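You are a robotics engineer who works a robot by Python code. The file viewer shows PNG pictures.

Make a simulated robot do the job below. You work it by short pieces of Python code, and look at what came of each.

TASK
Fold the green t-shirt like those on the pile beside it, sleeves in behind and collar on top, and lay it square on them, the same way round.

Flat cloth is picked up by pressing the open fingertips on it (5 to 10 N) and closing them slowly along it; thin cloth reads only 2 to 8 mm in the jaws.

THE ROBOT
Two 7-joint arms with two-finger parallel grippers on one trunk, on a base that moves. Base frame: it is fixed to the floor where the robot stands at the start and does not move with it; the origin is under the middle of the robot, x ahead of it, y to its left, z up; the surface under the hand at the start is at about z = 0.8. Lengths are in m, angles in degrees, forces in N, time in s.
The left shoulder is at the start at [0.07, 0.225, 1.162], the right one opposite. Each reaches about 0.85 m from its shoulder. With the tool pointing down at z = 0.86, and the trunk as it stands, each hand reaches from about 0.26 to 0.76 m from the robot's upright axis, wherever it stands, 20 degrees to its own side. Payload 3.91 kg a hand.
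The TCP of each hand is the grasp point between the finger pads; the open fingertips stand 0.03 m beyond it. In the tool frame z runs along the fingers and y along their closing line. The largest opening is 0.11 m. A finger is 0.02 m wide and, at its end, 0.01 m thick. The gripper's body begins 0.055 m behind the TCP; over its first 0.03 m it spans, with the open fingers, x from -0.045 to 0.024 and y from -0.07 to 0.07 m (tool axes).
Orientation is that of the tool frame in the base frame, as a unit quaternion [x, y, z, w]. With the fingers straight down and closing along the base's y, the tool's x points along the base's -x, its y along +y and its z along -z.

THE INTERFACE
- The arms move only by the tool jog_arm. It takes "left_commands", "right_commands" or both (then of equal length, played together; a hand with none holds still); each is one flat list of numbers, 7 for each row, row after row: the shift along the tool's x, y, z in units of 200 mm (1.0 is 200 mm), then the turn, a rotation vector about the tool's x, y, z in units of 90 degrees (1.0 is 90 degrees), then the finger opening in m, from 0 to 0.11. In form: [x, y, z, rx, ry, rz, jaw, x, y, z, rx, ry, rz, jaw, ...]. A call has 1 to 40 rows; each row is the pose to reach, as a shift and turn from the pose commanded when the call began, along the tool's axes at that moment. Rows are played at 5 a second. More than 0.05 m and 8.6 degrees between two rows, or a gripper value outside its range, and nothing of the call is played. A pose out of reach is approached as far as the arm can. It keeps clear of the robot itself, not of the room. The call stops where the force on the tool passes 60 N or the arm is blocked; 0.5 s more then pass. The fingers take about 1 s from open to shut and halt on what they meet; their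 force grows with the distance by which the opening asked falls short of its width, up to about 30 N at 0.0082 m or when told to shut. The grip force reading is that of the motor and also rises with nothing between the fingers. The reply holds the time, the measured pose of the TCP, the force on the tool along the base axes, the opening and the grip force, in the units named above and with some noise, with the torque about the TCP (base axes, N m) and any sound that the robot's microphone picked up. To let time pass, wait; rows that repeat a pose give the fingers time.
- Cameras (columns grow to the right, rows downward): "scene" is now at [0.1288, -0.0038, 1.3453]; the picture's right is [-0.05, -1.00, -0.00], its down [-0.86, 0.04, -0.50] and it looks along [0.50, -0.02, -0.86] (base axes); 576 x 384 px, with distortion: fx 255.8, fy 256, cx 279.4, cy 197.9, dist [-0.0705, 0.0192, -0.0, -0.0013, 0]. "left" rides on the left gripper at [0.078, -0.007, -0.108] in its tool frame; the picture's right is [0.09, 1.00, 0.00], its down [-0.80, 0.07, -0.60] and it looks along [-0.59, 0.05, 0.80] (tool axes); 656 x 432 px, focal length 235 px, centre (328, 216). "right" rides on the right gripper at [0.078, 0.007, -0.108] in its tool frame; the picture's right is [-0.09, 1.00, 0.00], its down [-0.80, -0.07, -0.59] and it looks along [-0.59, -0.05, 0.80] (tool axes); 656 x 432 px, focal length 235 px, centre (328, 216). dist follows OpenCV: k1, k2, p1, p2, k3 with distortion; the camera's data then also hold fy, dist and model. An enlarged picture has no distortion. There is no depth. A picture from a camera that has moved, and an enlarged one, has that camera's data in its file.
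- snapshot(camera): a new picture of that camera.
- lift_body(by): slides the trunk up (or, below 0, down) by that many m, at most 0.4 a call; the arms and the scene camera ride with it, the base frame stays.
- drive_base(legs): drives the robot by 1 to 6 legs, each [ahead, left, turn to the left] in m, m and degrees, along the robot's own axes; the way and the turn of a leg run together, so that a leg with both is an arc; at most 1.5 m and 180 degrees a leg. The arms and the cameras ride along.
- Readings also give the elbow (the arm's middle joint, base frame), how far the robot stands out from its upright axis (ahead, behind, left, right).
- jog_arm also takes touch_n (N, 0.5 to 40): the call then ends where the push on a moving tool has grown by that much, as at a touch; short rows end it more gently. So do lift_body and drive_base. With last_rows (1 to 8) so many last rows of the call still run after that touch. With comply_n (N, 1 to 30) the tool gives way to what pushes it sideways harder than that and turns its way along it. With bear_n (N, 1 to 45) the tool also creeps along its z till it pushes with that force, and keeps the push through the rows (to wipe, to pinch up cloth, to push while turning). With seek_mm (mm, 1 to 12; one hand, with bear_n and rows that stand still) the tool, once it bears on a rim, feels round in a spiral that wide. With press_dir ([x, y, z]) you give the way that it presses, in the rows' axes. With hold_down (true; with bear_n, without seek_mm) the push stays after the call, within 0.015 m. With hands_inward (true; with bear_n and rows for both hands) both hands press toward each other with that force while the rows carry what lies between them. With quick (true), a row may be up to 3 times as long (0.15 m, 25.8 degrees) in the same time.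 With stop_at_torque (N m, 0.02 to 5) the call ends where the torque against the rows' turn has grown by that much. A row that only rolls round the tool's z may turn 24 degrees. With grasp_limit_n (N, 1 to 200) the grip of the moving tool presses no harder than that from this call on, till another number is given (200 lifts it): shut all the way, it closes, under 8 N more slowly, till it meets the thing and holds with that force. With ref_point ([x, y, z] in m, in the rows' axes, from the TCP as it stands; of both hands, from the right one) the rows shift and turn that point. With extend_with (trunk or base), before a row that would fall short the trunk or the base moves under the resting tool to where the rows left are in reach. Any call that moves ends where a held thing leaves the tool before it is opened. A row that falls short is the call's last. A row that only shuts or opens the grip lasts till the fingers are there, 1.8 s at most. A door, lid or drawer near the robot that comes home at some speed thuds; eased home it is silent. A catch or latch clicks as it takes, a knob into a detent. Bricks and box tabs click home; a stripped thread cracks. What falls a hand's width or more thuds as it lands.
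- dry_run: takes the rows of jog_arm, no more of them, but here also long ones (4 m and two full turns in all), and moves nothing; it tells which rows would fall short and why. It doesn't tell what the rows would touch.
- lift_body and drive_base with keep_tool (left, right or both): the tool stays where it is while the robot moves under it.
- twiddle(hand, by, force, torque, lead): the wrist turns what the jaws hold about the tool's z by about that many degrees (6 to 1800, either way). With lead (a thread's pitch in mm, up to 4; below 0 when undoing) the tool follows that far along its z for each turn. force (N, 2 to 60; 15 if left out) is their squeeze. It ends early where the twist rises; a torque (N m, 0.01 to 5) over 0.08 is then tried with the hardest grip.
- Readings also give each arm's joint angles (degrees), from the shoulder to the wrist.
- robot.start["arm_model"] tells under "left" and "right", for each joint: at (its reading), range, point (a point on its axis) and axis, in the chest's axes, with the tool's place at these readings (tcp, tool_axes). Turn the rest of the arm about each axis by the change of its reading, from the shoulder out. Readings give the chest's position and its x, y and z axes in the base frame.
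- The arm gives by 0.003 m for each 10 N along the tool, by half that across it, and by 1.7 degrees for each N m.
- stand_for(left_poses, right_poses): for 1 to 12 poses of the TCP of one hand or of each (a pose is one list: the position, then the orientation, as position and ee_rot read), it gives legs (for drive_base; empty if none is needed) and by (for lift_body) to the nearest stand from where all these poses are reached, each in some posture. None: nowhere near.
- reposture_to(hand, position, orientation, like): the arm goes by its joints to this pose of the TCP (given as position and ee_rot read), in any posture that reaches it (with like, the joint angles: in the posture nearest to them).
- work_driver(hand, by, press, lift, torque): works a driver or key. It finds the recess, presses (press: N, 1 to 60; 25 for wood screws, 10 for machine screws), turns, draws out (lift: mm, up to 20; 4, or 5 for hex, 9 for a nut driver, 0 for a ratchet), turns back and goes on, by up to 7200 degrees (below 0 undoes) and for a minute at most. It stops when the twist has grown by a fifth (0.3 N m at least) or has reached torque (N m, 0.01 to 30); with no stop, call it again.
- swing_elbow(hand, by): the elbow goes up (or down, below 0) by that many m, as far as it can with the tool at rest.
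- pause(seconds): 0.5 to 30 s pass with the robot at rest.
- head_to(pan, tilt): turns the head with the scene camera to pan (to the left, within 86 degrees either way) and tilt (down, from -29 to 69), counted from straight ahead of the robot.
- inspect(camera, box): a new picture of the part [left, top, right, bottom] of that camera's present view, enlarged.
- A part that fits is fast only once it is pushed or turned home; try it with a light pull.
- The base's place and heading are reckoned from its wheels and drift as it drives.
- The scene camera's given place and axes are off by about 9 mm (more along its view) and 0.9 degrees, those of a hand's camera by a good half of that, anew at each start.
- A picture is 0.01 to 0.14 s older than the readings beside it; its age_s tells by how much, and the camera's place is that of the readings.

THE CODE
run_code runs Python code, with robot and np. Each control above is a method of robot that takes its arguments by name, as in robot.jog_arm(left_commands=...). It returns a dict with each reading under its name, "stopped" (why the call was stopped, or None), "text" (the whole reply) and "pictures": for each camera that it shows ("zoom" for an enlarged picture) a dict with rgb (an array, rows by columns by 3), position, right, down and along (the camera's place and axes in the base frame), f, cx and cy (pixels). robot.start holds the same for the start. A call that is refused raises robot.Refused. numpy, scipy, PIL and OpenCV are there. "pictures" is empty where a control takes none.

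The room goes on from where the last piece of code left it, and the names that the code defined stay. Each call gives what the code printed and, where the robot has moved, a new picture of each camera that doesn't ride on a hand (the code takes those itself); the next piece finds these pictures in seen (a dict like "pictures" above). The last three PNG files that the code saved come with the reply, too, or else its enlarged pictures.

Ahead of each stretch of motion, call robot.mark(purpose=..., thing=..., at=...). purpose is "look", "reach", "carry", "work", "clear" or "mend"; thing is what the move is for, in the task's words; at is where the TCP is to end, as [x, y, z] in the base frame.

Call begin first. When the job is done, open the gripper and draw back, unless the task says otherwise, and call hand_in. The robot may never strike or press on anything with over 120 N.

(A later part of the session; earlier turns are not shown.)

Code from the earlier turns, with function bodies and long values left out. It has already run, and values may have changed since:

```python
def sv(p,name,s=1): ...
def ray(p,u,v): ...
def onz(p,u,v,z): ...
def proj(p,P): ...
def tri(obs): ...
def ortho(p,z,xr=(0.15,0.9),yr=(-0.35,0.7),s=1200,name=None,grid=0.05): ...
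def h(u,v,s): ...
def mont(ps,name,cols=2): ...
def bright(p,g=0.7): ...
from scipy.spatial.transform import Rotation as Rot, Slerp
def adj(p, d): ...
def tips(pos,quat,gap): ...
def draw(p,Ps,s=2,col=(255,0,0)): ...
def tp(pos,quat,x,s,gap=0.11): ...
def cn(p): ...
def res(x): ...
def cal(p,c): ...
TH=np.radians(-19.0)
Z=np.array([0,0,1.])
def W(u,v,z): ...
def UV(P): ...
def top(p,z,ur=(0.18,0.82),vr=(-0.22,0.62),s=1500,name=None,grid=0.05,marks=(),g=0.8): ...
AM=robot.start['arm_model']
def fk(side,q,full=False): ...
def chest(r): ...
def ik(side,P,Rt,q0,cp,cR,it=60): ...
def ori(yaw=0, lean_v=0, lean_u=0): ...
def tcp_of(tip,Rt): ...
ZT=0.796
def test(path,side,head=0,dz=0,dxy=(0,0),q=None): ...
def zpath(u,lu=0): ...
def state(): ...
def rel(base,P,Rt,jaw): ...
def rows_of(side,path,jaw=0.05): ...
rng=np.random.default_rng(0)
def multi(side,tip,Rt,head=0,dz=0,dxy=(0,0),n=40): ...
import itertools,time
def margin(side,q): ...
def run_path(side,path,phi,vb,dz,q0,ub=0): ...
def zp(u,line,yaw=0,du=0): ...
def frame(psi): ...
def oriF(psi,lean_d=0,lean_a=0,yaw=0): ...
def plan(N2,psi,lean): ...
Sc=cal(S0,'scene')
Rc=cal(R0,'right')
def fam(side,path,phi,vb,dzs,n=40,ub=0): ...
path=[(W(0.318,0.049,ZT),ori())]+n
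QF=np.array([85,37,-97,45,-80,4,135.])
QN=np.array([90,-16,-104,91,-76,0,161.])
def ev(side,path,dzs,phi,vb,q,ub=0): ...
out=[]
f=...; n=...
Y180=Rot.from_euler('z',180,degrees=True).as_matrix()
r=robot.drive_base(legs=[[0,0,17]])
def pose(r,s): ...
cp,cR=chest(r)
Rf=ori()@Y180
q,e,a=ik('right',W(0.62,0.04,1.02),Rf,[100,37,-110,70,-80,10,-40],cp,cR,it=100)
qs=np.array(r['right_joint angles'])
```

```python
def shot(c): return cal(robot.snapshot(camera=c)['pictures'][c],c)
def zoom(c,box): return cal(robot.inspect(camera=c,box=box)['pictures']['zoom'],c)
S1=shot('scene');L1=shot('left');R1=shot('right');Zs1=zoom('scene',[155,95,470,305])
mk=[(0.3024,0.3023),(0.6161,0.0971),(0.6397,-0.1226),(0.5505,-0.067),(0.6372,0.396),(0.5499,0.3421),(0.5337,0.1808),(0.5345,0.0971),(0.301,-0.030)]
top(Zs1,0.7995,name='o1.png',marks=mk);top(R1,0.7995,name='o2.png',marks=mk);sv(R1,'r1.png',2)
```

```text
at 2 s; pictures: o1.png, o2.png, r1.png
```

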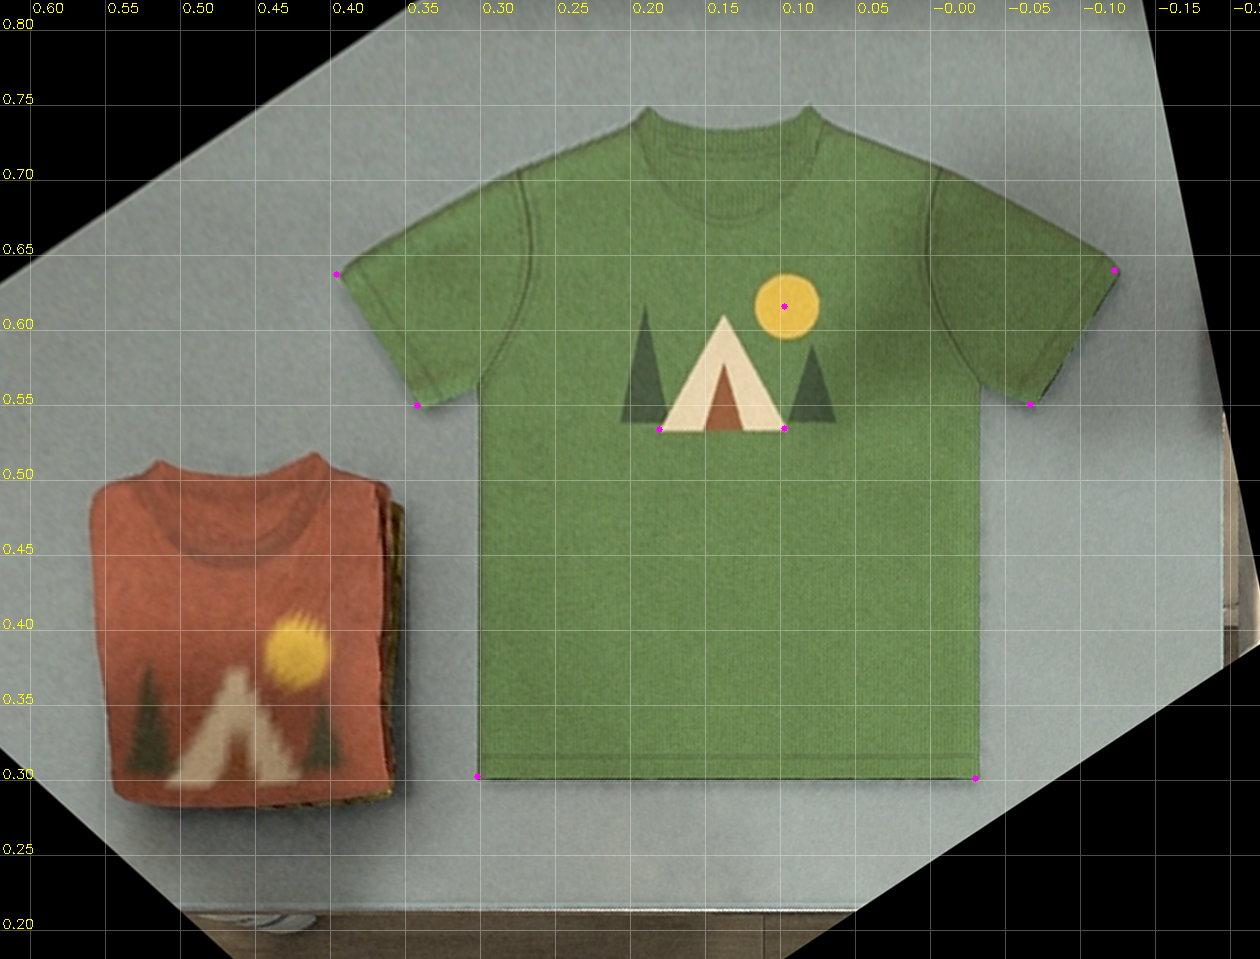

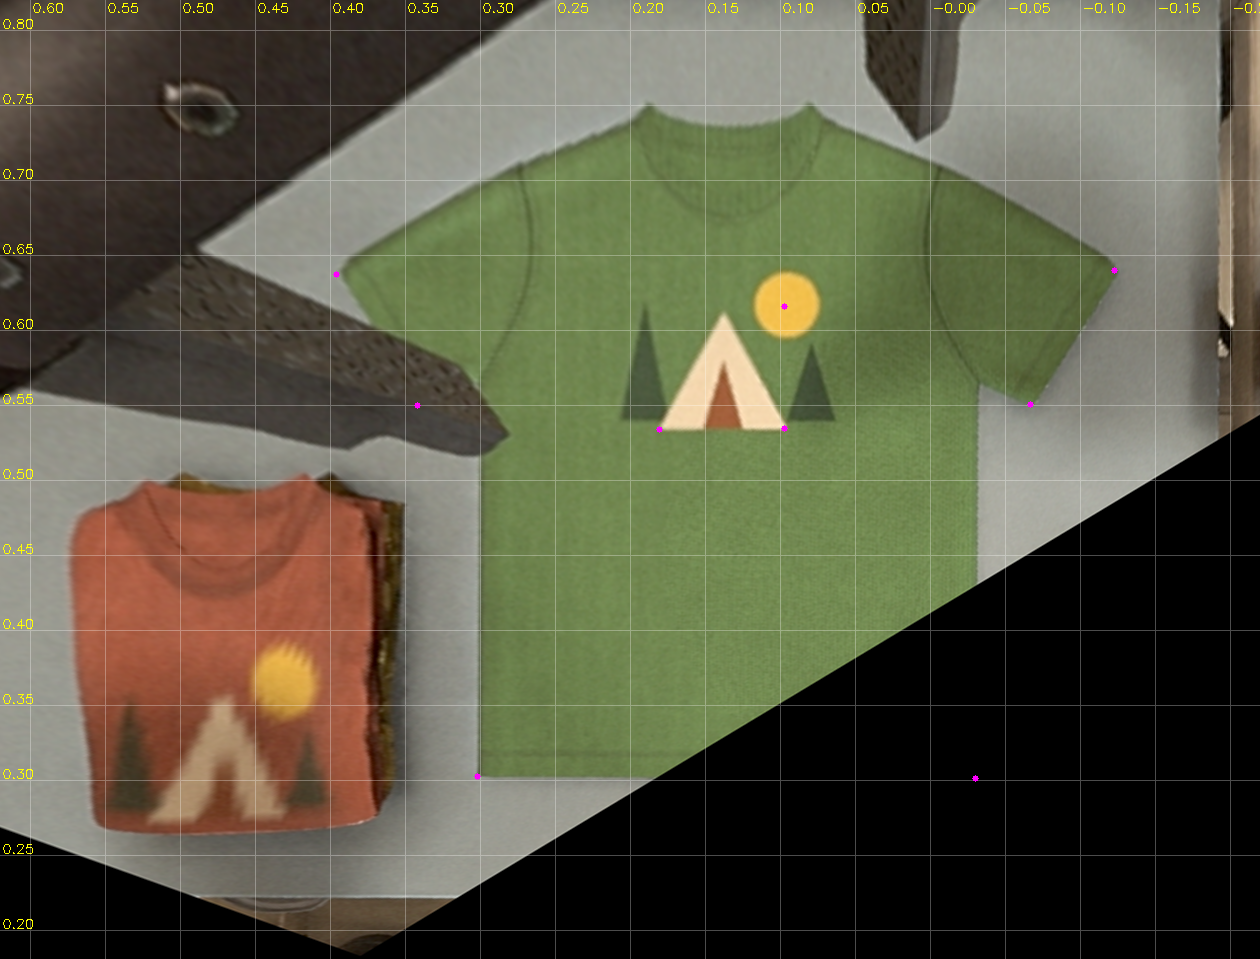

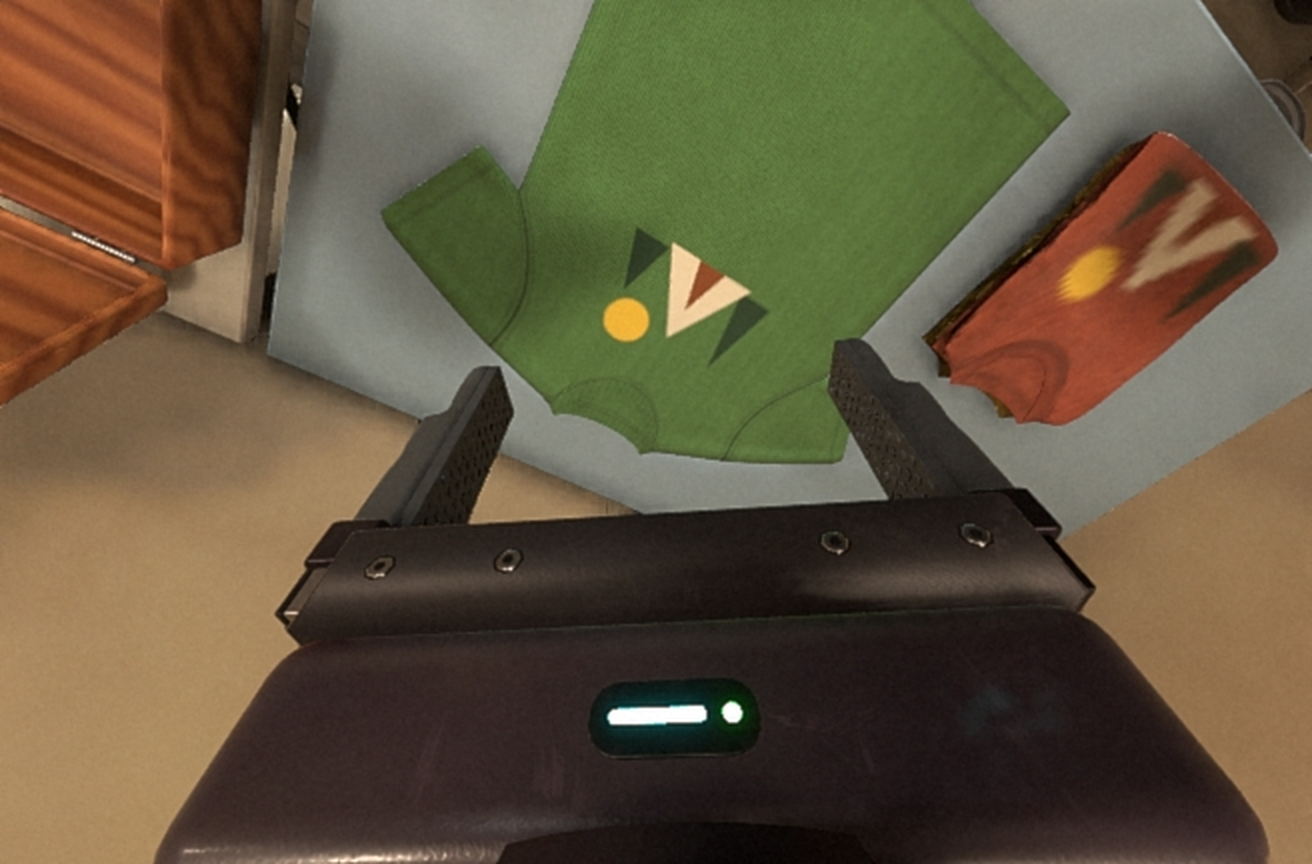

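```python
Xl,e=tri([(Sc,*h(1342,93,2.5)),(Rc,*h(135,698,2))]);print('latch',UV(Xl),e)
Xh,e=tri([(Sc,*h(1086,308,2.5)),(R1,*h(167,288,2))]);print('hinge',UV(Xh),e)
ok=UV(Xl)[0]>0.74
if ok:
    robot.mark(purpose='reach',thing="green t-shirt's right shoulder",at=[float(a) for a in W(0.704,0.047,ZT+0.03)])
    try:
        r=robot.reposture_to(hand='right',position=[float(a) for a in W(0.62,0.04,1.02)],orientation=[float(a) for a in Rot.from_matrix(Rf).as_quat()],like=[float(a) for a in q])
        print(r['text'])
    except robot.Refused as ex: print('refused',ex)
```

```text
latch [ 0.75701455 -0.30526872  1.10592778] [0.0008, 0.0008]
hinge [ 0.74441118 -0.22484367  0.87372608] [0.0013, 0.0013]
refused it found no way there; nothing moved
at 2 s; pictures: scene
```

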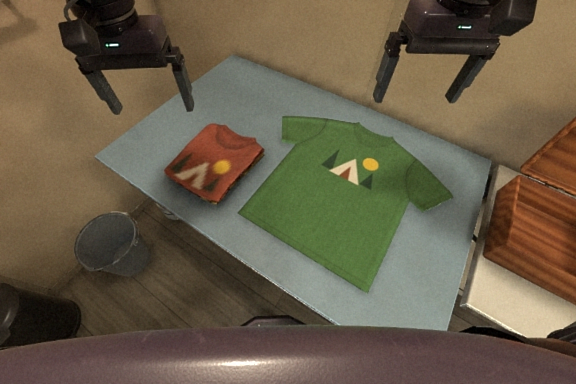

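```python
P0=pose(r,'right')[0];out=[]
for u_,v_,z_ in itertools.product((0.58,0.62,0.66),(-0.04,0.0,0.04),(0.92,0.96,1.0)):
  for seed in([100,37,-110,70,-80,10,-40],[70,60,-80,70,-80,-10,-40]):
    P1=W(u_,v_,z_);q,e,a=ik('right',P1,Rf,seed,cp,cR,it=60)
    if e>0.001: continue
    dev=0;zmin=9;um=0;vm=9
    for t in np.linspace(0,1,21):
        P=cp+cR@fk('right',qs*(1-t)+q*t)[0];s=np.clip((P-P0)@(P1-P0)/((P1-P0)@(P1-P0)),0,1)
        dev=max(dev,np.linalg.norm(P-P0-s*(P1-P0)));zmin=min(zmin,P[2]);um=max(um,UV(P)[0]);vm=min(vm,UV(P)[1])
    out.append((round(dev,3),round(z_-zmin,3),u_,v_,z_,round(um,3),round(vm,3),q.round(0)))
out.sort(key=lambda o:o[0])
for o in out[:25]: print(o)
CMD={s:pose(r,s) for s in('left','right')}
print(robot.dry_run(right_commands=rows_of('right',[(W(0.704,0.047,ZT+0.1),ori()),(W(0.704,0.047,ZT),ori())]))['text'])
print(robot.dry_run(left_commands=rows_of('left',[(W(0.318,0.047,ZT+0.1),ori()),(W(0.318,0.047,ZT),ori())]))['text'])
```

```text
(np.float64(0.161), np.float64(0.037), 0.58, -0.04, 1.0, np.float64(0.589), np.float64(-0.17), array([ 144.,   60., -141.,  104.,  -83.,   23.,  -20.]))
(np.float64(0.161), np.float64(0.037), 0.58, -0.04, 1.0, np.float64(0.589), np.float64(-0.17), array([ 144.,   60., -141.,  104.,  -83.,   23.,  -20.]))
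(np.float64(0.164), np.float64(0.05), 0.62, -0.04, 1.0, np.float64(0.62), np.float64(-0.176), array([ 138.,   57., -139.,   93.,  -83.,   24.,  -27.]))
(np.float64(0.164), np.float64(0.05), 0.62, -0.04, 1.0, np.float64(0.62), np.float64(-0.176), array([ 138.,   57., -139.,   93.,  -83.,   24.,  -27.]))
(np.float64(0.171), np.float64(0.068), 0.66, -0.04, 1.0, np.float64(0.66), np.float64(-0.182), array([ 132.,   53., -137.,   81.,  -83.,   25.,  -34.]))
(np.float64(0.171), np.float64(0.068), 0.66, -0.04, 1.0, np.float64(0.66), np.float64(-0.182), array([ 132.,   53., -137.,   81.,  -83.,   25.,  -34.]))
(np.float64(0.184), np.float64(0.037), 0.58, 0.0, 1.0, np.float64(0.592), np.float64(-0.16), array([ 136.,   55., -132.,  101.,  -83.,   23.,  -17.]))
(np.float64(0.184), np.float64(0.037), 0.58, 0.0, 1.0, np.float64(0.592), np.float64(-0.16), array([ 136.,   55., -132.,  101.,  -83.,   23.,  -17.]))
(np.float64(0.188), np.float64(0.032), 0.62, -0.04, 0.96, np.float64(0.62), np.float64(-0.185), array([ 128.,   61., -130.,   93.,  -83.,   17.,  -27.]))
(np.float64(0.188), np.float64(0.032), 0.62, -0.04, 0.96, np.float64(0.62), np.float64(-0.185), array([ 128.,   61., -130.,   93.,  -83.,   17.,  -27.]))
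(np.float64(0.188), np.float64(0.052), 0.62, 0.0, 1.0, np.float64(0.62), np.float64(-0.167), array([ 132.,   52., -132.,   90.,  -83.,   24.,  -24.]))
(np.float64(0.188), np.float64(0.052), 0.62, 0.0, 1.0, np.float64(0.62), np.float64(-0.167), array([ 132.,   52., -132.,   90.,  -83.,   24.,  -24.]))
(np.float64(0.191), np.float64(0.047), 0.66, -0.04, 0.96, np.float64(0.66), np.float64(-0.192), array([ 123.,   57., -128.,   82.,  -83.,   18.,  -34.]))
(np.float64(0.192), np.float64(0.046), 0.66, -0.04, 0.96, np.float64(0.66), np.float64(-0.192), array([ 123.,   57., -128.,   82.,  -83.,   18.,  -34.]))
(np.float64(0.194), np.float64(0.071), 0.66, 0.0, 1.0, np.float64(0.66), np.float64(-0.174), array([ 127.,   48., -132.,   78.,  -83.,   26.,  -31.]))
(np.float64(0.194), np.float64(0.071), 0.66, 0.0, 1.0, np.float64(0.66), np.float64(-0.174), array([ 127.,   48., -132.,   78.,  -83.,   26.,  -31.]))
(np.float64(0.203), np.float64(0.023), 0.58, 0.0, 0.96, np.float64(0.597), np.float64(-0.166), array([ 125.,   59., -125.,  101.,  -83.,   16.,  -16.]))
(np.float64(0.203), np.float64(0.023), 0.58, 0.0, 0.96, np.float64(0.597), np.float64(-0.166), array([ 125.,   59., -125.,  101.,  -83.,   16.,  -16.]))
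(np.float64(0.204), np.float64(0.01), 0.58, -0.04, 0.92, np.float64(0.6), np.float64(-0.187), array([ 118.,   68., -121.,  103.,  -83.,    9.,  -21.]))
(np.float64(0.205), np.float64(0.035), 0.62, 0.0, 0.96, np.float64(0.62), np.float64(-0.174), array([ 122.,   55., -124.,   90.,  -83.,   17.,  -23.]))
(np.float64(0.205), np.float64(0.035), 0.62, 0.0, 0.96, np.float64(0.62), np.float64(-0.174), array([ 122.,   55., -124.,   90.,  -83.,   17.,  -23.]))
(np.float64(0.206), np.float64(0.018), 0.62, -0.04, 0.92, np.float64(0.62), np.float64(-0.192), array([ 115.,   64., -119.,   93.,  -83.,   10.,  -27.]))
(np.float64(0.206), np.float64(0.018), 0.62, -0.04, 0.92, np.float64(0.62), np.float64(-0.192), array([ 115.,   64., -119.,   93.,  -83.,   10.,  -27.]))
(np.float64(0.208), np.float64(0.039), 0.58, 0.04, 1.0, np.float64(0.596), np.float64(-0.151), array([ 130.,   50., -127.,   97.,  -83.,   24.,  -13.]))
(np.float64(0.208), np.float64(0.039), 0.58, 0.04, 1.0, np.float64(0.596), np.float64(-0.151), array([ 129.,   50., -126.,   97.,  -83.,   24.,  -14.]))
right hand would fall short: row 2 (row 2: joint 1, 2 at its end (1 is at the shoulder); short by 0.056 m and 0.0 degrees; another posture of the arm reaches the last pose; with extend_with the robot looks for a place from which the rows are in reach)
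every row is in reach
at 2 s; pictures: scene
```

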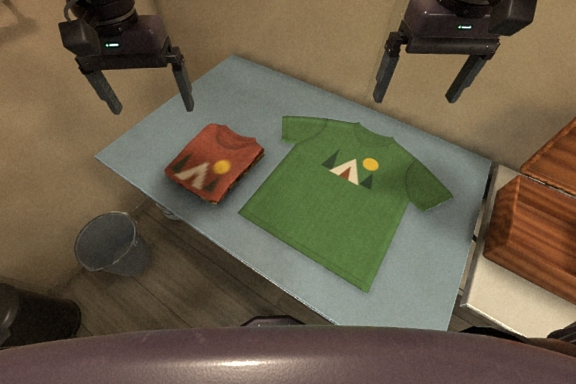

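```python
P1=W(0.605,-0.025,0.98);q,e,a=ik('right',P1,Rf,[134,57,-137,95,-80,22,-24],cp,cR,it=60);print(q.round(0),e)
robot.mark(purpose='reach',thing="green t-shirt's right shoulder",at=[float(a) for a in W(0.704,0.047,ZT+0.03)])
try:
    r=robot.reposture_to(hand='right',position=[float(a) for a in P1],orientation=[float(a) for a in Rot.from_matrix(Rf).as_quat()],like=[float(a) for a in q])
    print(r['text'])
except robot.Refused as ex: print('refused',ex)
```

```text
[ 132.   59. -133.   97.  -83.   20.  -23.] 0.00042492389763479935
t: 8.2
left_position: [0.409, 0.3068, 1.0882]
left_ee_rot: [-0.148, 0.989, 0.001, -0.001]
left_ft_force: [1.4, -1.5, 0.7]
left_ft_torque: [0.21, 0.24, -0.03]
left_finger_gap: 0.1099
left_grasp_force: 0.1
left_joint angles: [144.0, 29.0, -128.8, 99.7, -75.6, 43.3, 150.1]
left_elbow: [0.124, 0.411, 1.373]
right_position: [0.564, -0.2206, 0.98]
right_ee_rot: [0.986, -0.166, -0.001, 0.0]
right_ft_force: [-1.1, -1.6, -0.6]
right_ft_torque: [0.23, -0.13, -0.03]
right_finger_gap: 0.1099
right_grasp_force: 0.0
right_joint angles: [132.4, 59.6, -131.3, 97.3, -84.3, 19.3, -22.7]
right_elbow: [0.331, -0.397, 1.263]
trunk travel left (down, up): [-0.657, 0.283]
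robot x, y, heading: [0.0014, -0.0057, 16.7]
stands out: [0.56, 0.26, 0.43, 0.55]
chest position: [0.0047, 0.0004, 1.1613]
chest axes: [[0.9563, 0.2923, -0.0039], [-0.2923, 0.9563, 0.0009], [0.004, 0.0003, 1.0]]
head pan, tilt: [-2.6, 59.5]
at 8 s; pictures: scene
```

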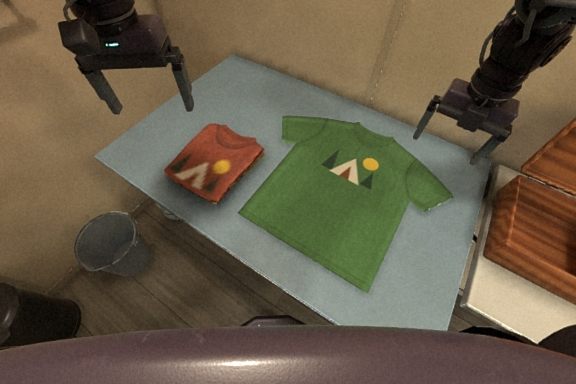

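```python
from scipy.interpolate import PchipInterpolator, CubicSpline
def upd(rr):
    global r,CMD
    r=rr;CMD={s:pose(r,s) for s in('left','right')}
upd(r)
def tipof(s): P,Rt=CMD[s];return P+0.03*Rt[:,2]
def build(paths,jaws,step=0.035,dstep=6.5,n=None,ease=True,hold=0):
    # paths: side -> list of (tip,R) waypoints, all sides the same count; jaws: side -> (from,to) or list per waypoint
    sides=list(paths);K=len(paths[sides[0]]);wp={s:[(tipof(s),CMD[s][1])]+list(paths[s]) for s in sides}
    seg=[max(max(np.linalg.norm(tcp_of(*wp[s][k+1])-tcp_of(*wp[s][k]))/step,np.degrees(Rot.from_matrix(wp[s][k][1].T@wp[s][k+1][1]).magnitude())/dstep,1e-3) for s in sides) for k in range(K)]
    T=np.r_[0,np.cumsum(seg)]
    if n is None: n=int(np.ceil(T[-1]*(1.25 if ease else 1)))+(1 if ease else 0)
    t=np.arange(1,n+1)/n
    if ease:
        tt=np.linspace(0,1,401);w=np.minimum(1,np.minimum(tt,1-tt)/0.2+0.1);c=np.r_[0,np.cumsum((w[1:]+w[:-1])/2)];t=np.interp(t,tt,c/c[-1])
    t=np.minimum(t*T[-1],T[-1]);out={}
    for s in sides:
        Pp=PchipInterpolator(T,np.array([p for p,_ in wp[s]]))(t);Rs=Slerp(T,Rot.from_matrix([R_ for _,R_ in wp[s]]))(t).as_matrix()
        j=jaws[s];j=np.interp(t,T if len(j)==K+1 else [0,T[-1]],j)
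        rows=[rel(CMD[s],tcp_of(p,R_),R_,jj) for p,R_,jj in zip(Pp,Rs,j)];rows+=[rows[-1]]*hold
        out[s+'_commands']=[float(a) for row in rows for a in row]
    return out
def show(r):
    print('t',r['t'],'stopped',r['stopped'])
    for s in('left','right'):
        P,Rt=pose(r,s);print(s,'tip',UV(P+0.03*Rt[:,2]).round(4),'F',r[s+'_ft_force'],'gap',r[s+'_finger_gap'],'grip',r[s+'_grasp_force'],'q',r[s+'_joint angles'])
    print('chest',r['chest position'],'|',[l for l in r['text'].split('\n') if not l.startswith(('left_','right_','t:','chest','head','stands','robot x','trunk'))])
def go(paths,jaws,dry=False,bk={},**kw):
    c=build(paths,jaws,**bk);d=robot.dry_run(**c)['text'];print(len(next(iter(c.values())))//7,'rows;',d)
    if dry or 'every row is in reach' not in d: return False
    upd(robot.jog_arm(**c,**kw));show(r);return True
VR=0.047;UN=0.319;UF=0.705
for N2,psi in(((0.29,0.10),-20),((0.29,0.12),-24)):
    n,f=plan(N2,psi,15)
    pl=[(W(UN,VR,ZT+0.06),ori()),(W(UN,VR,ZT),ori()),(W(UN,VR,ZT+0.1),ori())]+n
    pr=[(W(UF,VR,ZT+0.06),Rf),(W(UF,VR,ZT),Rf),(W(UF,VR,ZT+0.1),Rf)]+[(p,R_@Y180) for p,R_ in f]
    print(robot.dry_run(left_commands=rows_of('left',pl),right_commands=rows_of('right',pr))['text'])
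sv(shot('right'),'r1.png',2)
```

```text
left hand would fall short: row 8 (row 8: the arm would meet the robot's body; short by 0.007 m and 0.0 degrees; another posture of the arm reaches the last pose; with extend_with the robot looks for a place from which the rows are in reach)
right hand would fall short: row 4, 5 (row 4: joint 3, 5 at its end (1 is at the shoulder); short by 0.105 m and 8.0 degrees; another posture of the arm reaches the last pose; with extend_with the robot looks for a place from which the rows are in reach)
right hand would fall short: row 4, 5 (row 4: joint 3, 5 at its end (1 is at the shoulder); short by 0.106 m and 9.0 degrees; another posture of the arm reaches the last pose; with extend_with the robot looks for a place from which the rows are in reach)
at 8 s; pictures: scene, r1.png
```

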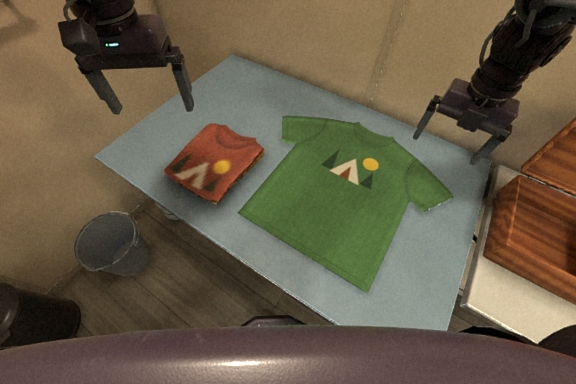

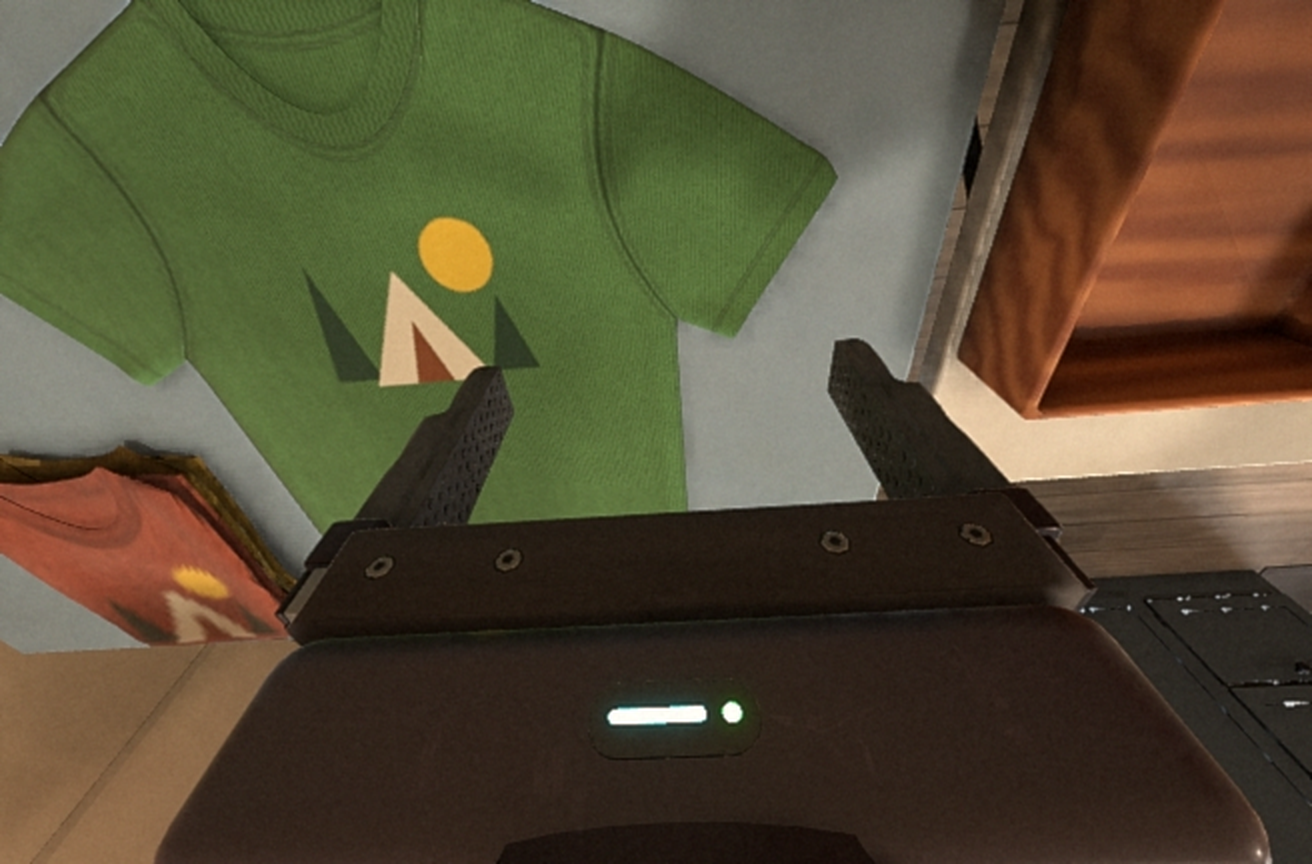

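```python
for dz in(0.15,0.19):
  for N2,psi in(((0.29,0.11),-20),((0.29,0.12),-24)):
    n,f=plan(N2,psi,15)
    pl=[(W(UN,VR,ZT+0.06),ori()),(W(UN,VR,ZT),ori())]+[(p-dz*Z,R_) for p,R_ in n]
    pr=[(W(UF,VR,ZT+0.06),Rf),(W(UF,VR,ZT),Rf)]+[(p-dz*Z,R_@Y180) for p,R_ in f]
    print(dz,N2,psi,robot.dry_run(left_commands=rows_of('left',pl),right_commands=rows_of('right',pr))['text'])
robot.mark(purpose='reach',thing="green t-shirt's hem and right shoulder",at=[float(a) for a in W(UN,VR,ZT+0.03)])
go({'left':[(W(UN,VR+0.03,ZT+0.09),ori()),(W(UN,VR,ZT+0.022),ori())],'right':[(W(UF-0.01,VR-0.008,ZT+0.06),Rf),(W(UF,VR,ZT+0.022),Rf)]},{'left':[0.11,0.046,0.046],'right':[0.11,0.046,0.046]})
La=shot('left');Ra=shot('right');sv(La,'l1.png',2);sv(Ra,'r1.png',2)
```

```text
0.15 (0.29, 0.11) -20 every row is in reach
0.15 (0.29, 0.12) -24 every row is in reach
0.19 (0.29, 0.11) -20 every row is in reach
0.19 (0.29, 0.12) -24 every row is in reach
18 rows; every row is in reach
t 12.8 stopped None
left tip [0.3183 0.0462 0.8189] F [2.9, 0.7, 0.3] gap 0.0464 grip 0.1 q [102.0, -18.0, -106.6, 96.3, -68.7, 8.7, 168.2]
right tip [0.7051 0.0476 0.8177] F [-0.9, -0.4, 0.8] gap 0.047 grip 0.1 q [102.0, 37.1, -128.4, 59.0, -67.4, 23.7, -30.7]
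chest [0.0057, -0.0011, 1.1617] | ["left joints allow a turn about the tool's z of: [40.0, -10.0]", "right joints allow a turn about the tool's z of: [210.0, -150.0]"]
at 13 s; pictures: scene, l1.png, r1.png
```

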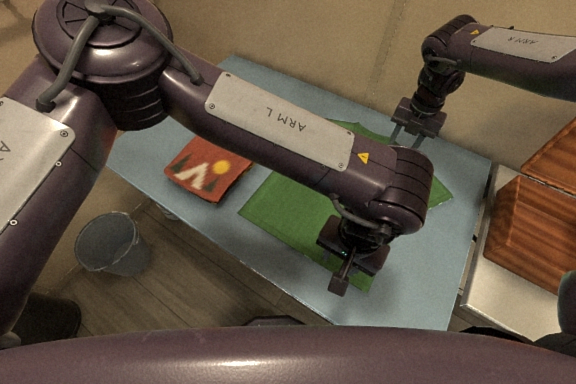

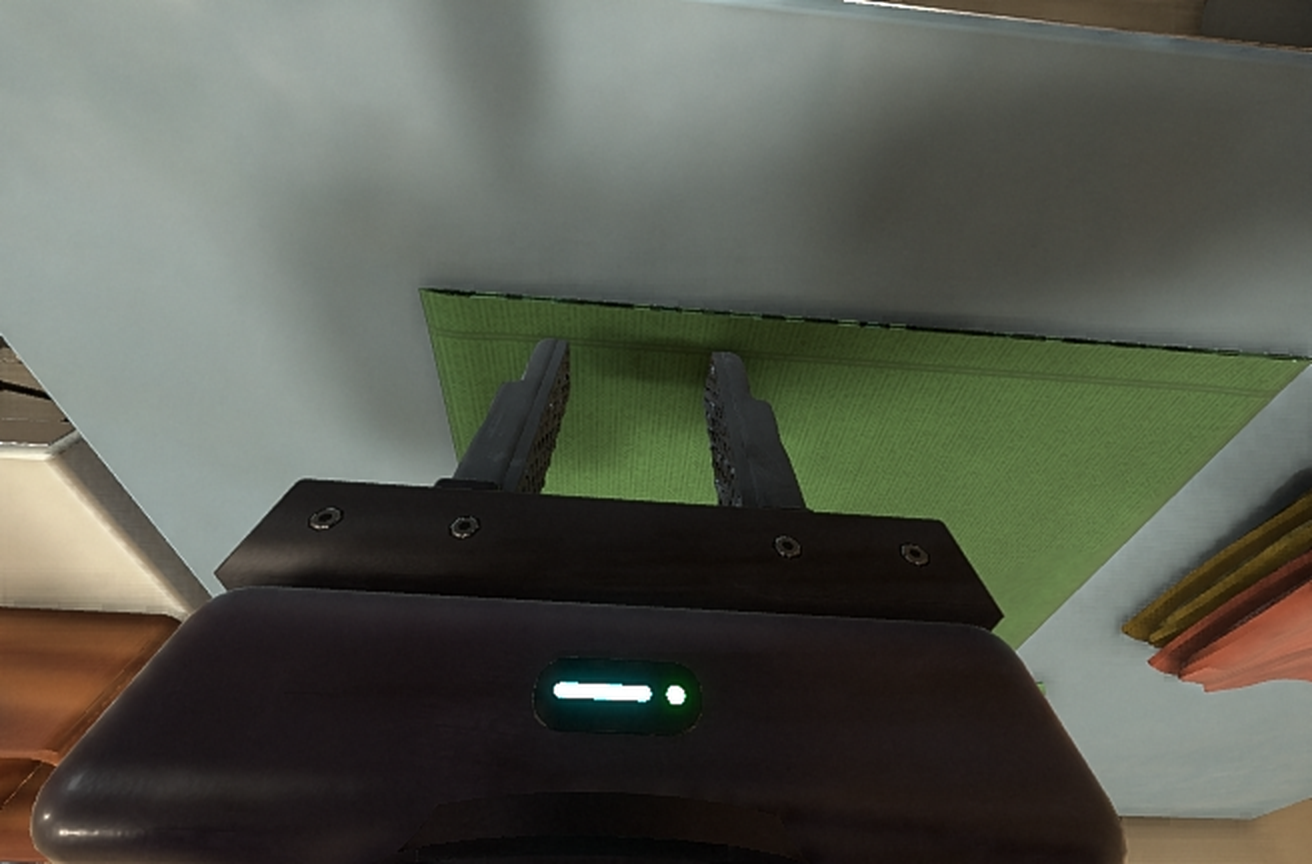

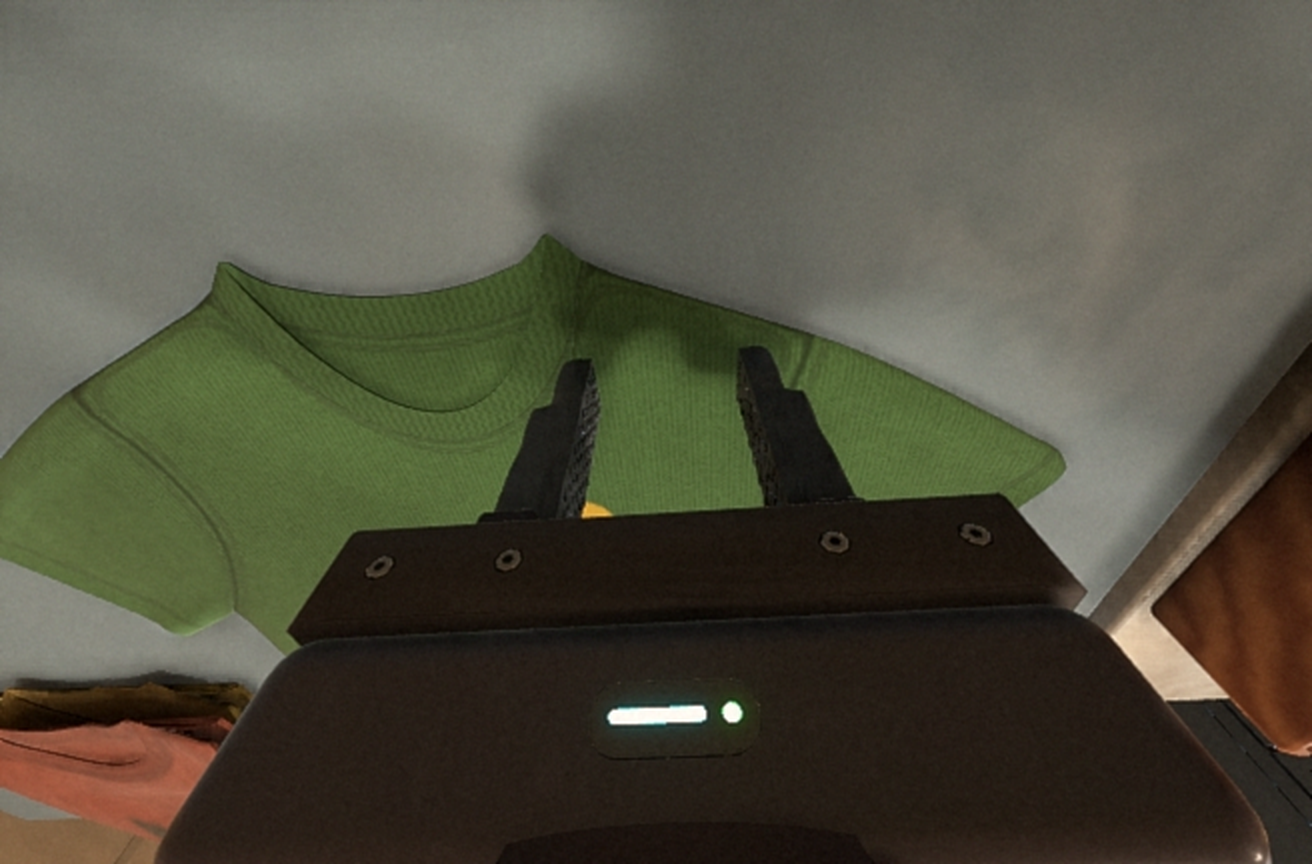

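```python
print('hem corner R',UV(onz(La,*h(419,289,2),0.799)),'hem corner L',UV(onz(La,*h(1311,359,2),0.799)))
print('collar tips',UV(onz(Ra,*h(546,234,2),0.799)),UV(onz(Ra,*h(222,262,2),0.799)),'sleeve',UV(onz(Ra,*h(1066,462,2),0.799)))
fm=lambda u:[(u+a,VR+s*b) for a in(-.01,.01) for s in(-1,1) for b in(.023,.033)]
mont([top(La,0.799,ur=(0.26,0.40),vr=(-0.06,0.16),s=2800,marks=fm(UN)),top(Ra,0.799,ur=(0.63,0.77),vr=(-0.06,0.16),s=2800,marks=fm(UF))],'m1.png')
zh=zoom('left',[230,120,400,200]);sv(zh,'z1.png',2)
```

```text
hem corner R [ 0.30289162 -0.03200946  0.799     ] hem corner L [0.30256619 0.3006334  0.799     ]
collar tips [0.75134121 0.08358913 0.799     ] [0.75154705 0.19161558 0.799     ] sleeve [ 0.63993511 -0.12156899  0.799     ]
at 13 s; pictures: m1.png, z1.png
```

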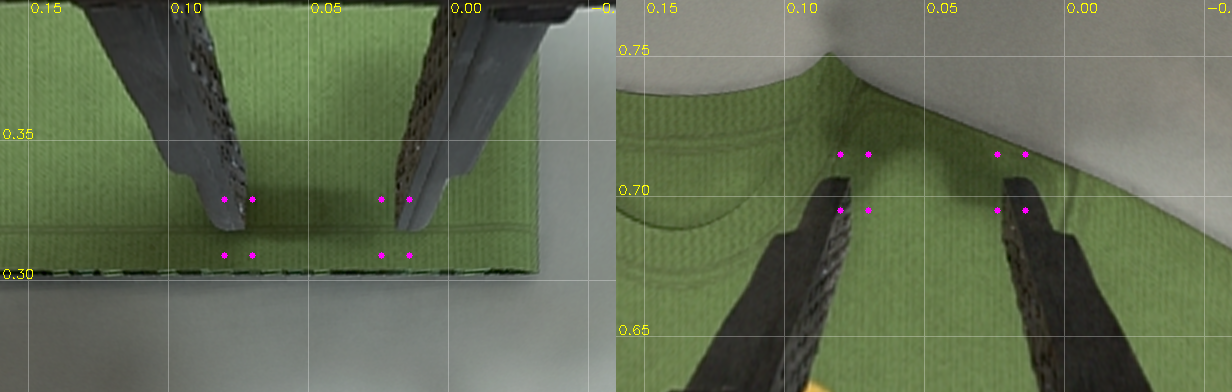

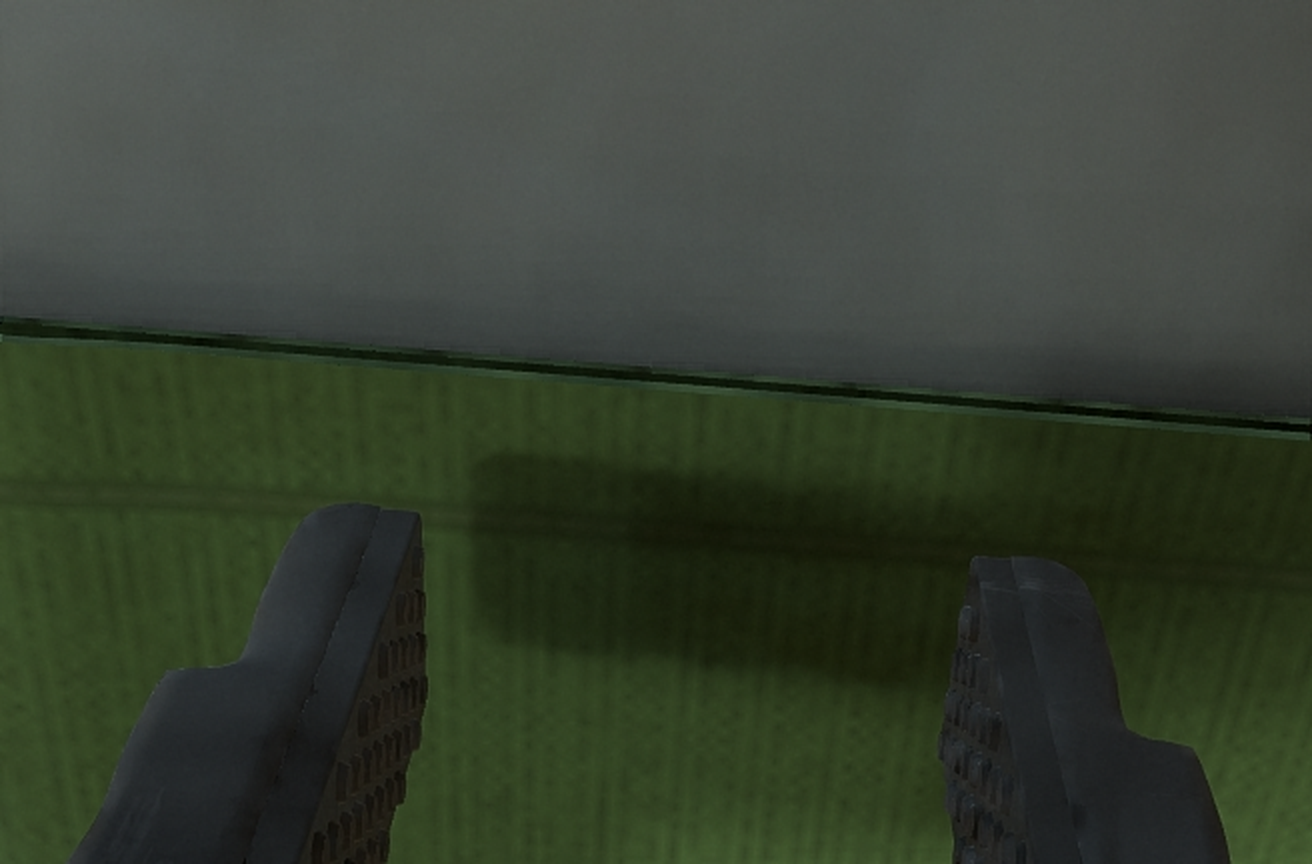

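```python
def line_rows(s,tip,Rt,jaw,n,hold):
    t0=tipof(s);rows=[rel(CMD[s],tcp_of(t0+(tip-t0)*k/n,Rt),Rt,jaw) for k in range(1,n+1)]
    return [float(a) for row in rows+[rows[-1]]*hold for a in row]
robot.mark(purpose='reach',thing="green t-shirt's hem and right shoulder",at=[float(a) for a in W(UN,VR,ZT+0.03)])
upd(robot.jog_arm(left_commands=line_rows('left',W(UN,VR,0.806),ori(),0.046,2,7),right_commands=line_rows('right',W(UF,VR+0.001,0.806),Rf,0.046,2,7),bear_n=7))
show(r)
```

```text
t 14.8 stopped None
left tip [0.319  0.0474 0.8027] F [2.3, 1.0, 7.4] gap 0.0464 grip 0.0 q [99.9, -18.1, -108.7, 95.0, -67.2, 7.3, 167.0]
right tip [0.7049 0.0481 0.8026] F [1.0, -1.0, 7.2] gap 0.0461 grip 0.0 q [99.9, 37.0, -127.9, 58.2, -65.6, 23.0, -30.0]
chest [0.0043, -0.0009, 1.1618] | ["left joints allow a turn about the tool's z of: [30.0, -10.0]", "right joints allow a turn about the tool's z of: [210.0, -150.0]"]
at 15 s; pictures: scene
```

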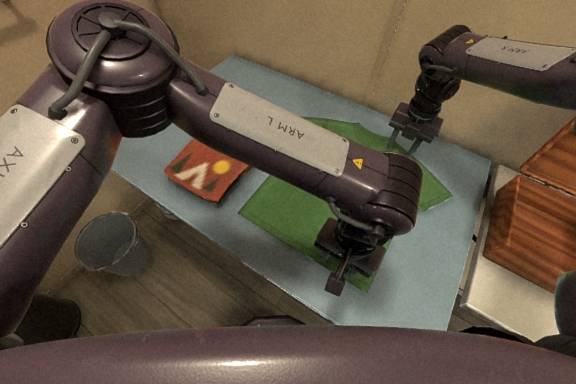

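```python
ZT=0.80
def close_rows(j0,step=0.005):
    js=list(np.arange(j0-step,0.004,-step))+[0,0,0]
    return [float(a) for j in js for a in [0,0,0,0,0,0,j]]
robot.mark(purpose='reach',thing="green t-shirt's hem and right shoulder",at=[float(a) for a in CMD['left'][0]])
upd(robot.jog_arm(left_commands=close_rows(0.046),right_commands=close_rows(0.046),bear_n=7));show(r)
La=shot('left');Ra=shot('right')
mont([bright(zoom('left',[200,110,440,268])),bright(zoom('right',[210,100,450,258])),bright(La),bright(Ra)],'m1.png')
```

```text
t 23.8 stopped None
left tip [0.319  0.0467 0.8026] F [3.3, -0.9, 7.7] gap 0.0067 grip 4.5 q [99.7, -18.1, -108.5, 95.2, -67.3, 6.9, 167.1]
right tip [0.7051 0.0485 0.8027] F [0.7, 0.8, 6.8] gap 0.0038 grip 30.2 q [99.9, 37.2, -127.7, 58.4, -65.5, 22.8, -30.2]
chest [0.0043, -0.0009, 1.1618] | ["left joints allow a turn about the tool's z of: [40.0, -10.0]", "right joints allow a turn about the tool's z of: [210.0, -150.0]"]
at 24 s; pictures: scene, m1.png
```

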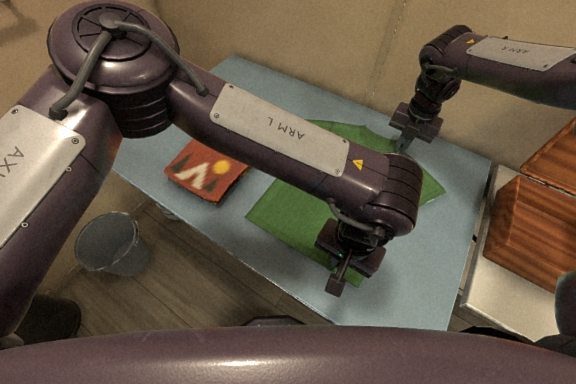

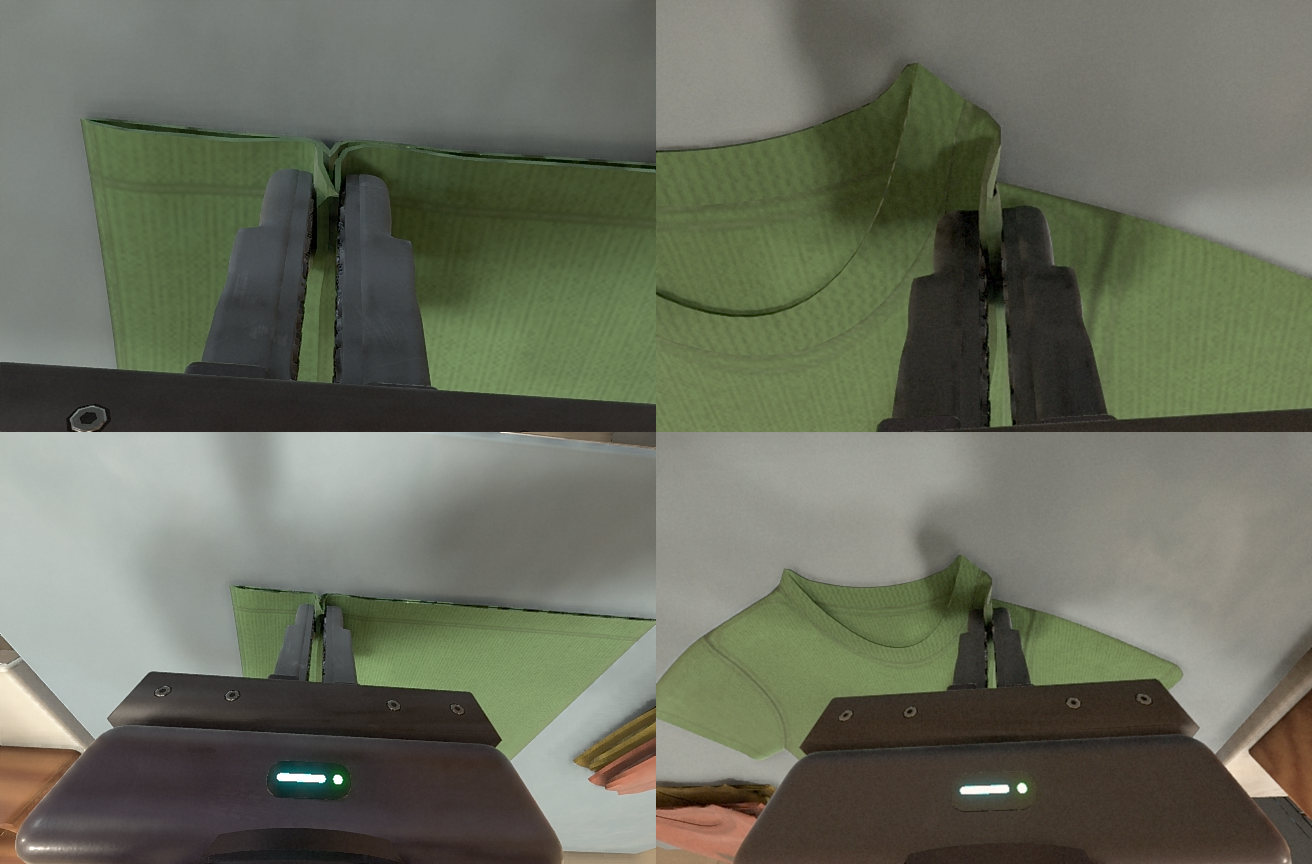

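```python
print(r['text'])
upd(robot.pause(seconds=0.5));show(r)
```

```text
t: 23.8
left_position: [0.3167, -0.0595, 0.8326]
left_ee_rot: [0.167, 0.986, -0.003, 0.002]
left_ft_force: [3.3, -0.9, 7.7]
left_mean force: [3.29, -0.42, 6.92]
left_ft_torque: [0.06, 0.4, -0.1]
left_finger_gap: 0.0067
left_grasp_force: 4.5
left_joint angles: [99.7, -18.1, -108.5, 95.2, -67.3, 6.9, 167.1]
left_elbow: [0.298, 0.21, 1.203]
right_position: [0.6823, -0.1839, 0.8327]
right_ee_rot: [0.986, -0.166, 0.002, -0.004]
right_ft_force: [0.7, 0.8, 6.8]
right_mean force: [0.57, 0.27, 6.94]
right_ft_torque: [-0.1, 0.16, 0.06]
right_finger_gap: 0.0038
right_grasp_force: 30.2
right_joint angles: [99.9, 37.2, -127.7, 58.4, -65.5, 22.8, -30.2]
right_elbow: [0.418, -0.284, 1.193]
left joints allow a turn about the tool's z of: [40.0, -10.0]
right joints allow a turn about the tool's z of: [210.0, -150.0]
trunk travel left (down, up): [-0.657, 0.283]
robot x, y, heading: [0.0014, -0.0057, 16.7]
stands out: [0.68, 0.26, 0.29, 0.47]
chest position: [0.0043, -0.0009, 1.1618]
chest axes: [[0.9563, 0.2923, -0.0033], [-0.2923, 0.9563, 0.0016], [0.0036, -0.0006, 1.0]]
head pan, tilt: [-2.6, 59.5]
t 24.3 stopped None
left tip [0.319  0.0467 0.8026] F [3.3, -1.0, 7.6] gap 0.0067 grip 3.5 q [99.7, -18.1, -108.5, 95.2, -67.3, 6.9, 167.1]
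right tip [0.7051 0.0485 0.8027] F [0.7, 0.8, 6.9] gap 0.0038 grip 30.0 q [99.9, 37.2, -127.7, 58.4, -65.5, 22.8, -30.2]
chest [0.0043, -0.0009, 1.1618] | []
at 24 s; pictures: scene
```

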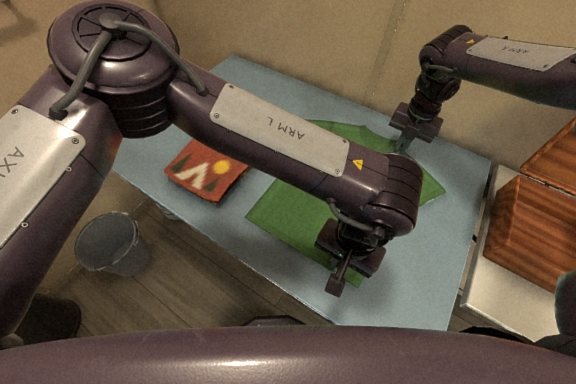

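```python
upd(robot.jog_arm(left_commands=[0,0,0,0,0,0,0.0]*2));show(r)
```

```text
t 24.8 stopped None
left tip [0.319  0.0467 0.8026] F [3.3, -1.0, 7.6] gap 0.0067 grip 3.6 q [99.7, -18.1, -108.5, 95.2, -67.3, 6.9, 167.1]
right tip [0.7051 0.0485 0.8027] F [0.7, 0.8, 6.8] gap 0.0038 grip 29.9 q [99.9, 37.2, -127.7, 58.4, -65.5, 22.8, -30.2]
chest [0.0043, -0.0009, 1.1618] | ["left joints allow a turn about the tool's z of: [40.0, -10.0]"]
at 25 s; pictures: scene
```

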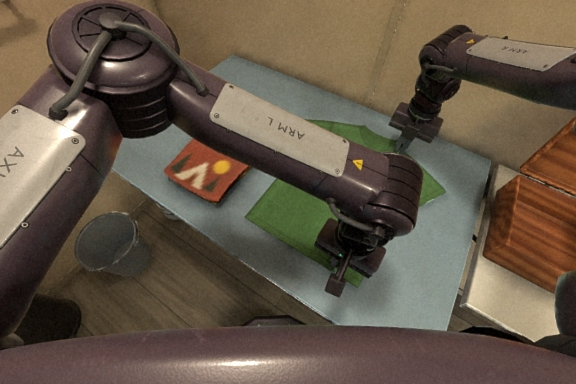

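```python
upd(robot.jog_arm(left_commands=[0,0,0,0,0,0,0.0]*4,grasp_limit_n=25));show(r)
```

```text
t 25.7 stopped None
left tip [0.3189 0.0466 0.8028] F [3.3, -0.6, 4.8] gap 0.0035 grip 30.2 q [99.7, -18.3, -108.4, 95.1, -67.6, 6.9, 167.6]
right tip [0.7052 0.0485 0.8027] F [0.5, 1.0, 6.9] gap 0.0038 grip 30.1 q [99.9, 37.2, -127.7, 58.4, -65.5, 22.8, -30.2]
chest [0.0045, -0.001, 1.1618] | ["left joints allow a turn about the tool's z of: [40.0, -10.0]"]
at 26 s; pictures: scene
```

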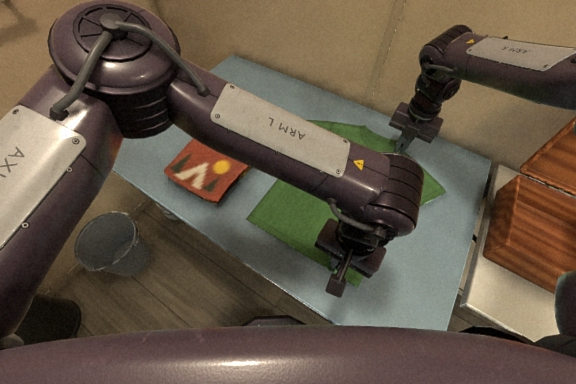

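```python
robot.mark(purpose='work',thing='green t-shirt: fold the sides in behind',at=[float(a) for a in CMD['left'][0]+0.16*Z])
upd(robot.lift_body(by=0.16));show(r)
La=shot('left');Ra=shot('right');Sa=shot('scene')
sv(Sa,'s1.png',2);mont([bright(La),bright(Ra)],'m1.png')
```

```text
t 28.5 stopped None
left tip [0.3196 0.0476 0.9593] F [3.4, 1.2, -1.5] gap 0.0035 grip 30.2 q [99.4, -18.3, -108.7, 95.0, -67.6, 6.6, 167.5]
right tip [0.7057 0.0481 0.9582] F [-1.0, 0.0, -1.0] gap 0.0038 grip 29.8 q [99.6, 37.3, -127.7, 58.7, -65.3, 22.5, -30.0]
chest [0.0069, -0.0013, 1.3216] | []
at 29 s; pictures: scene, s1.png, m1.png
```

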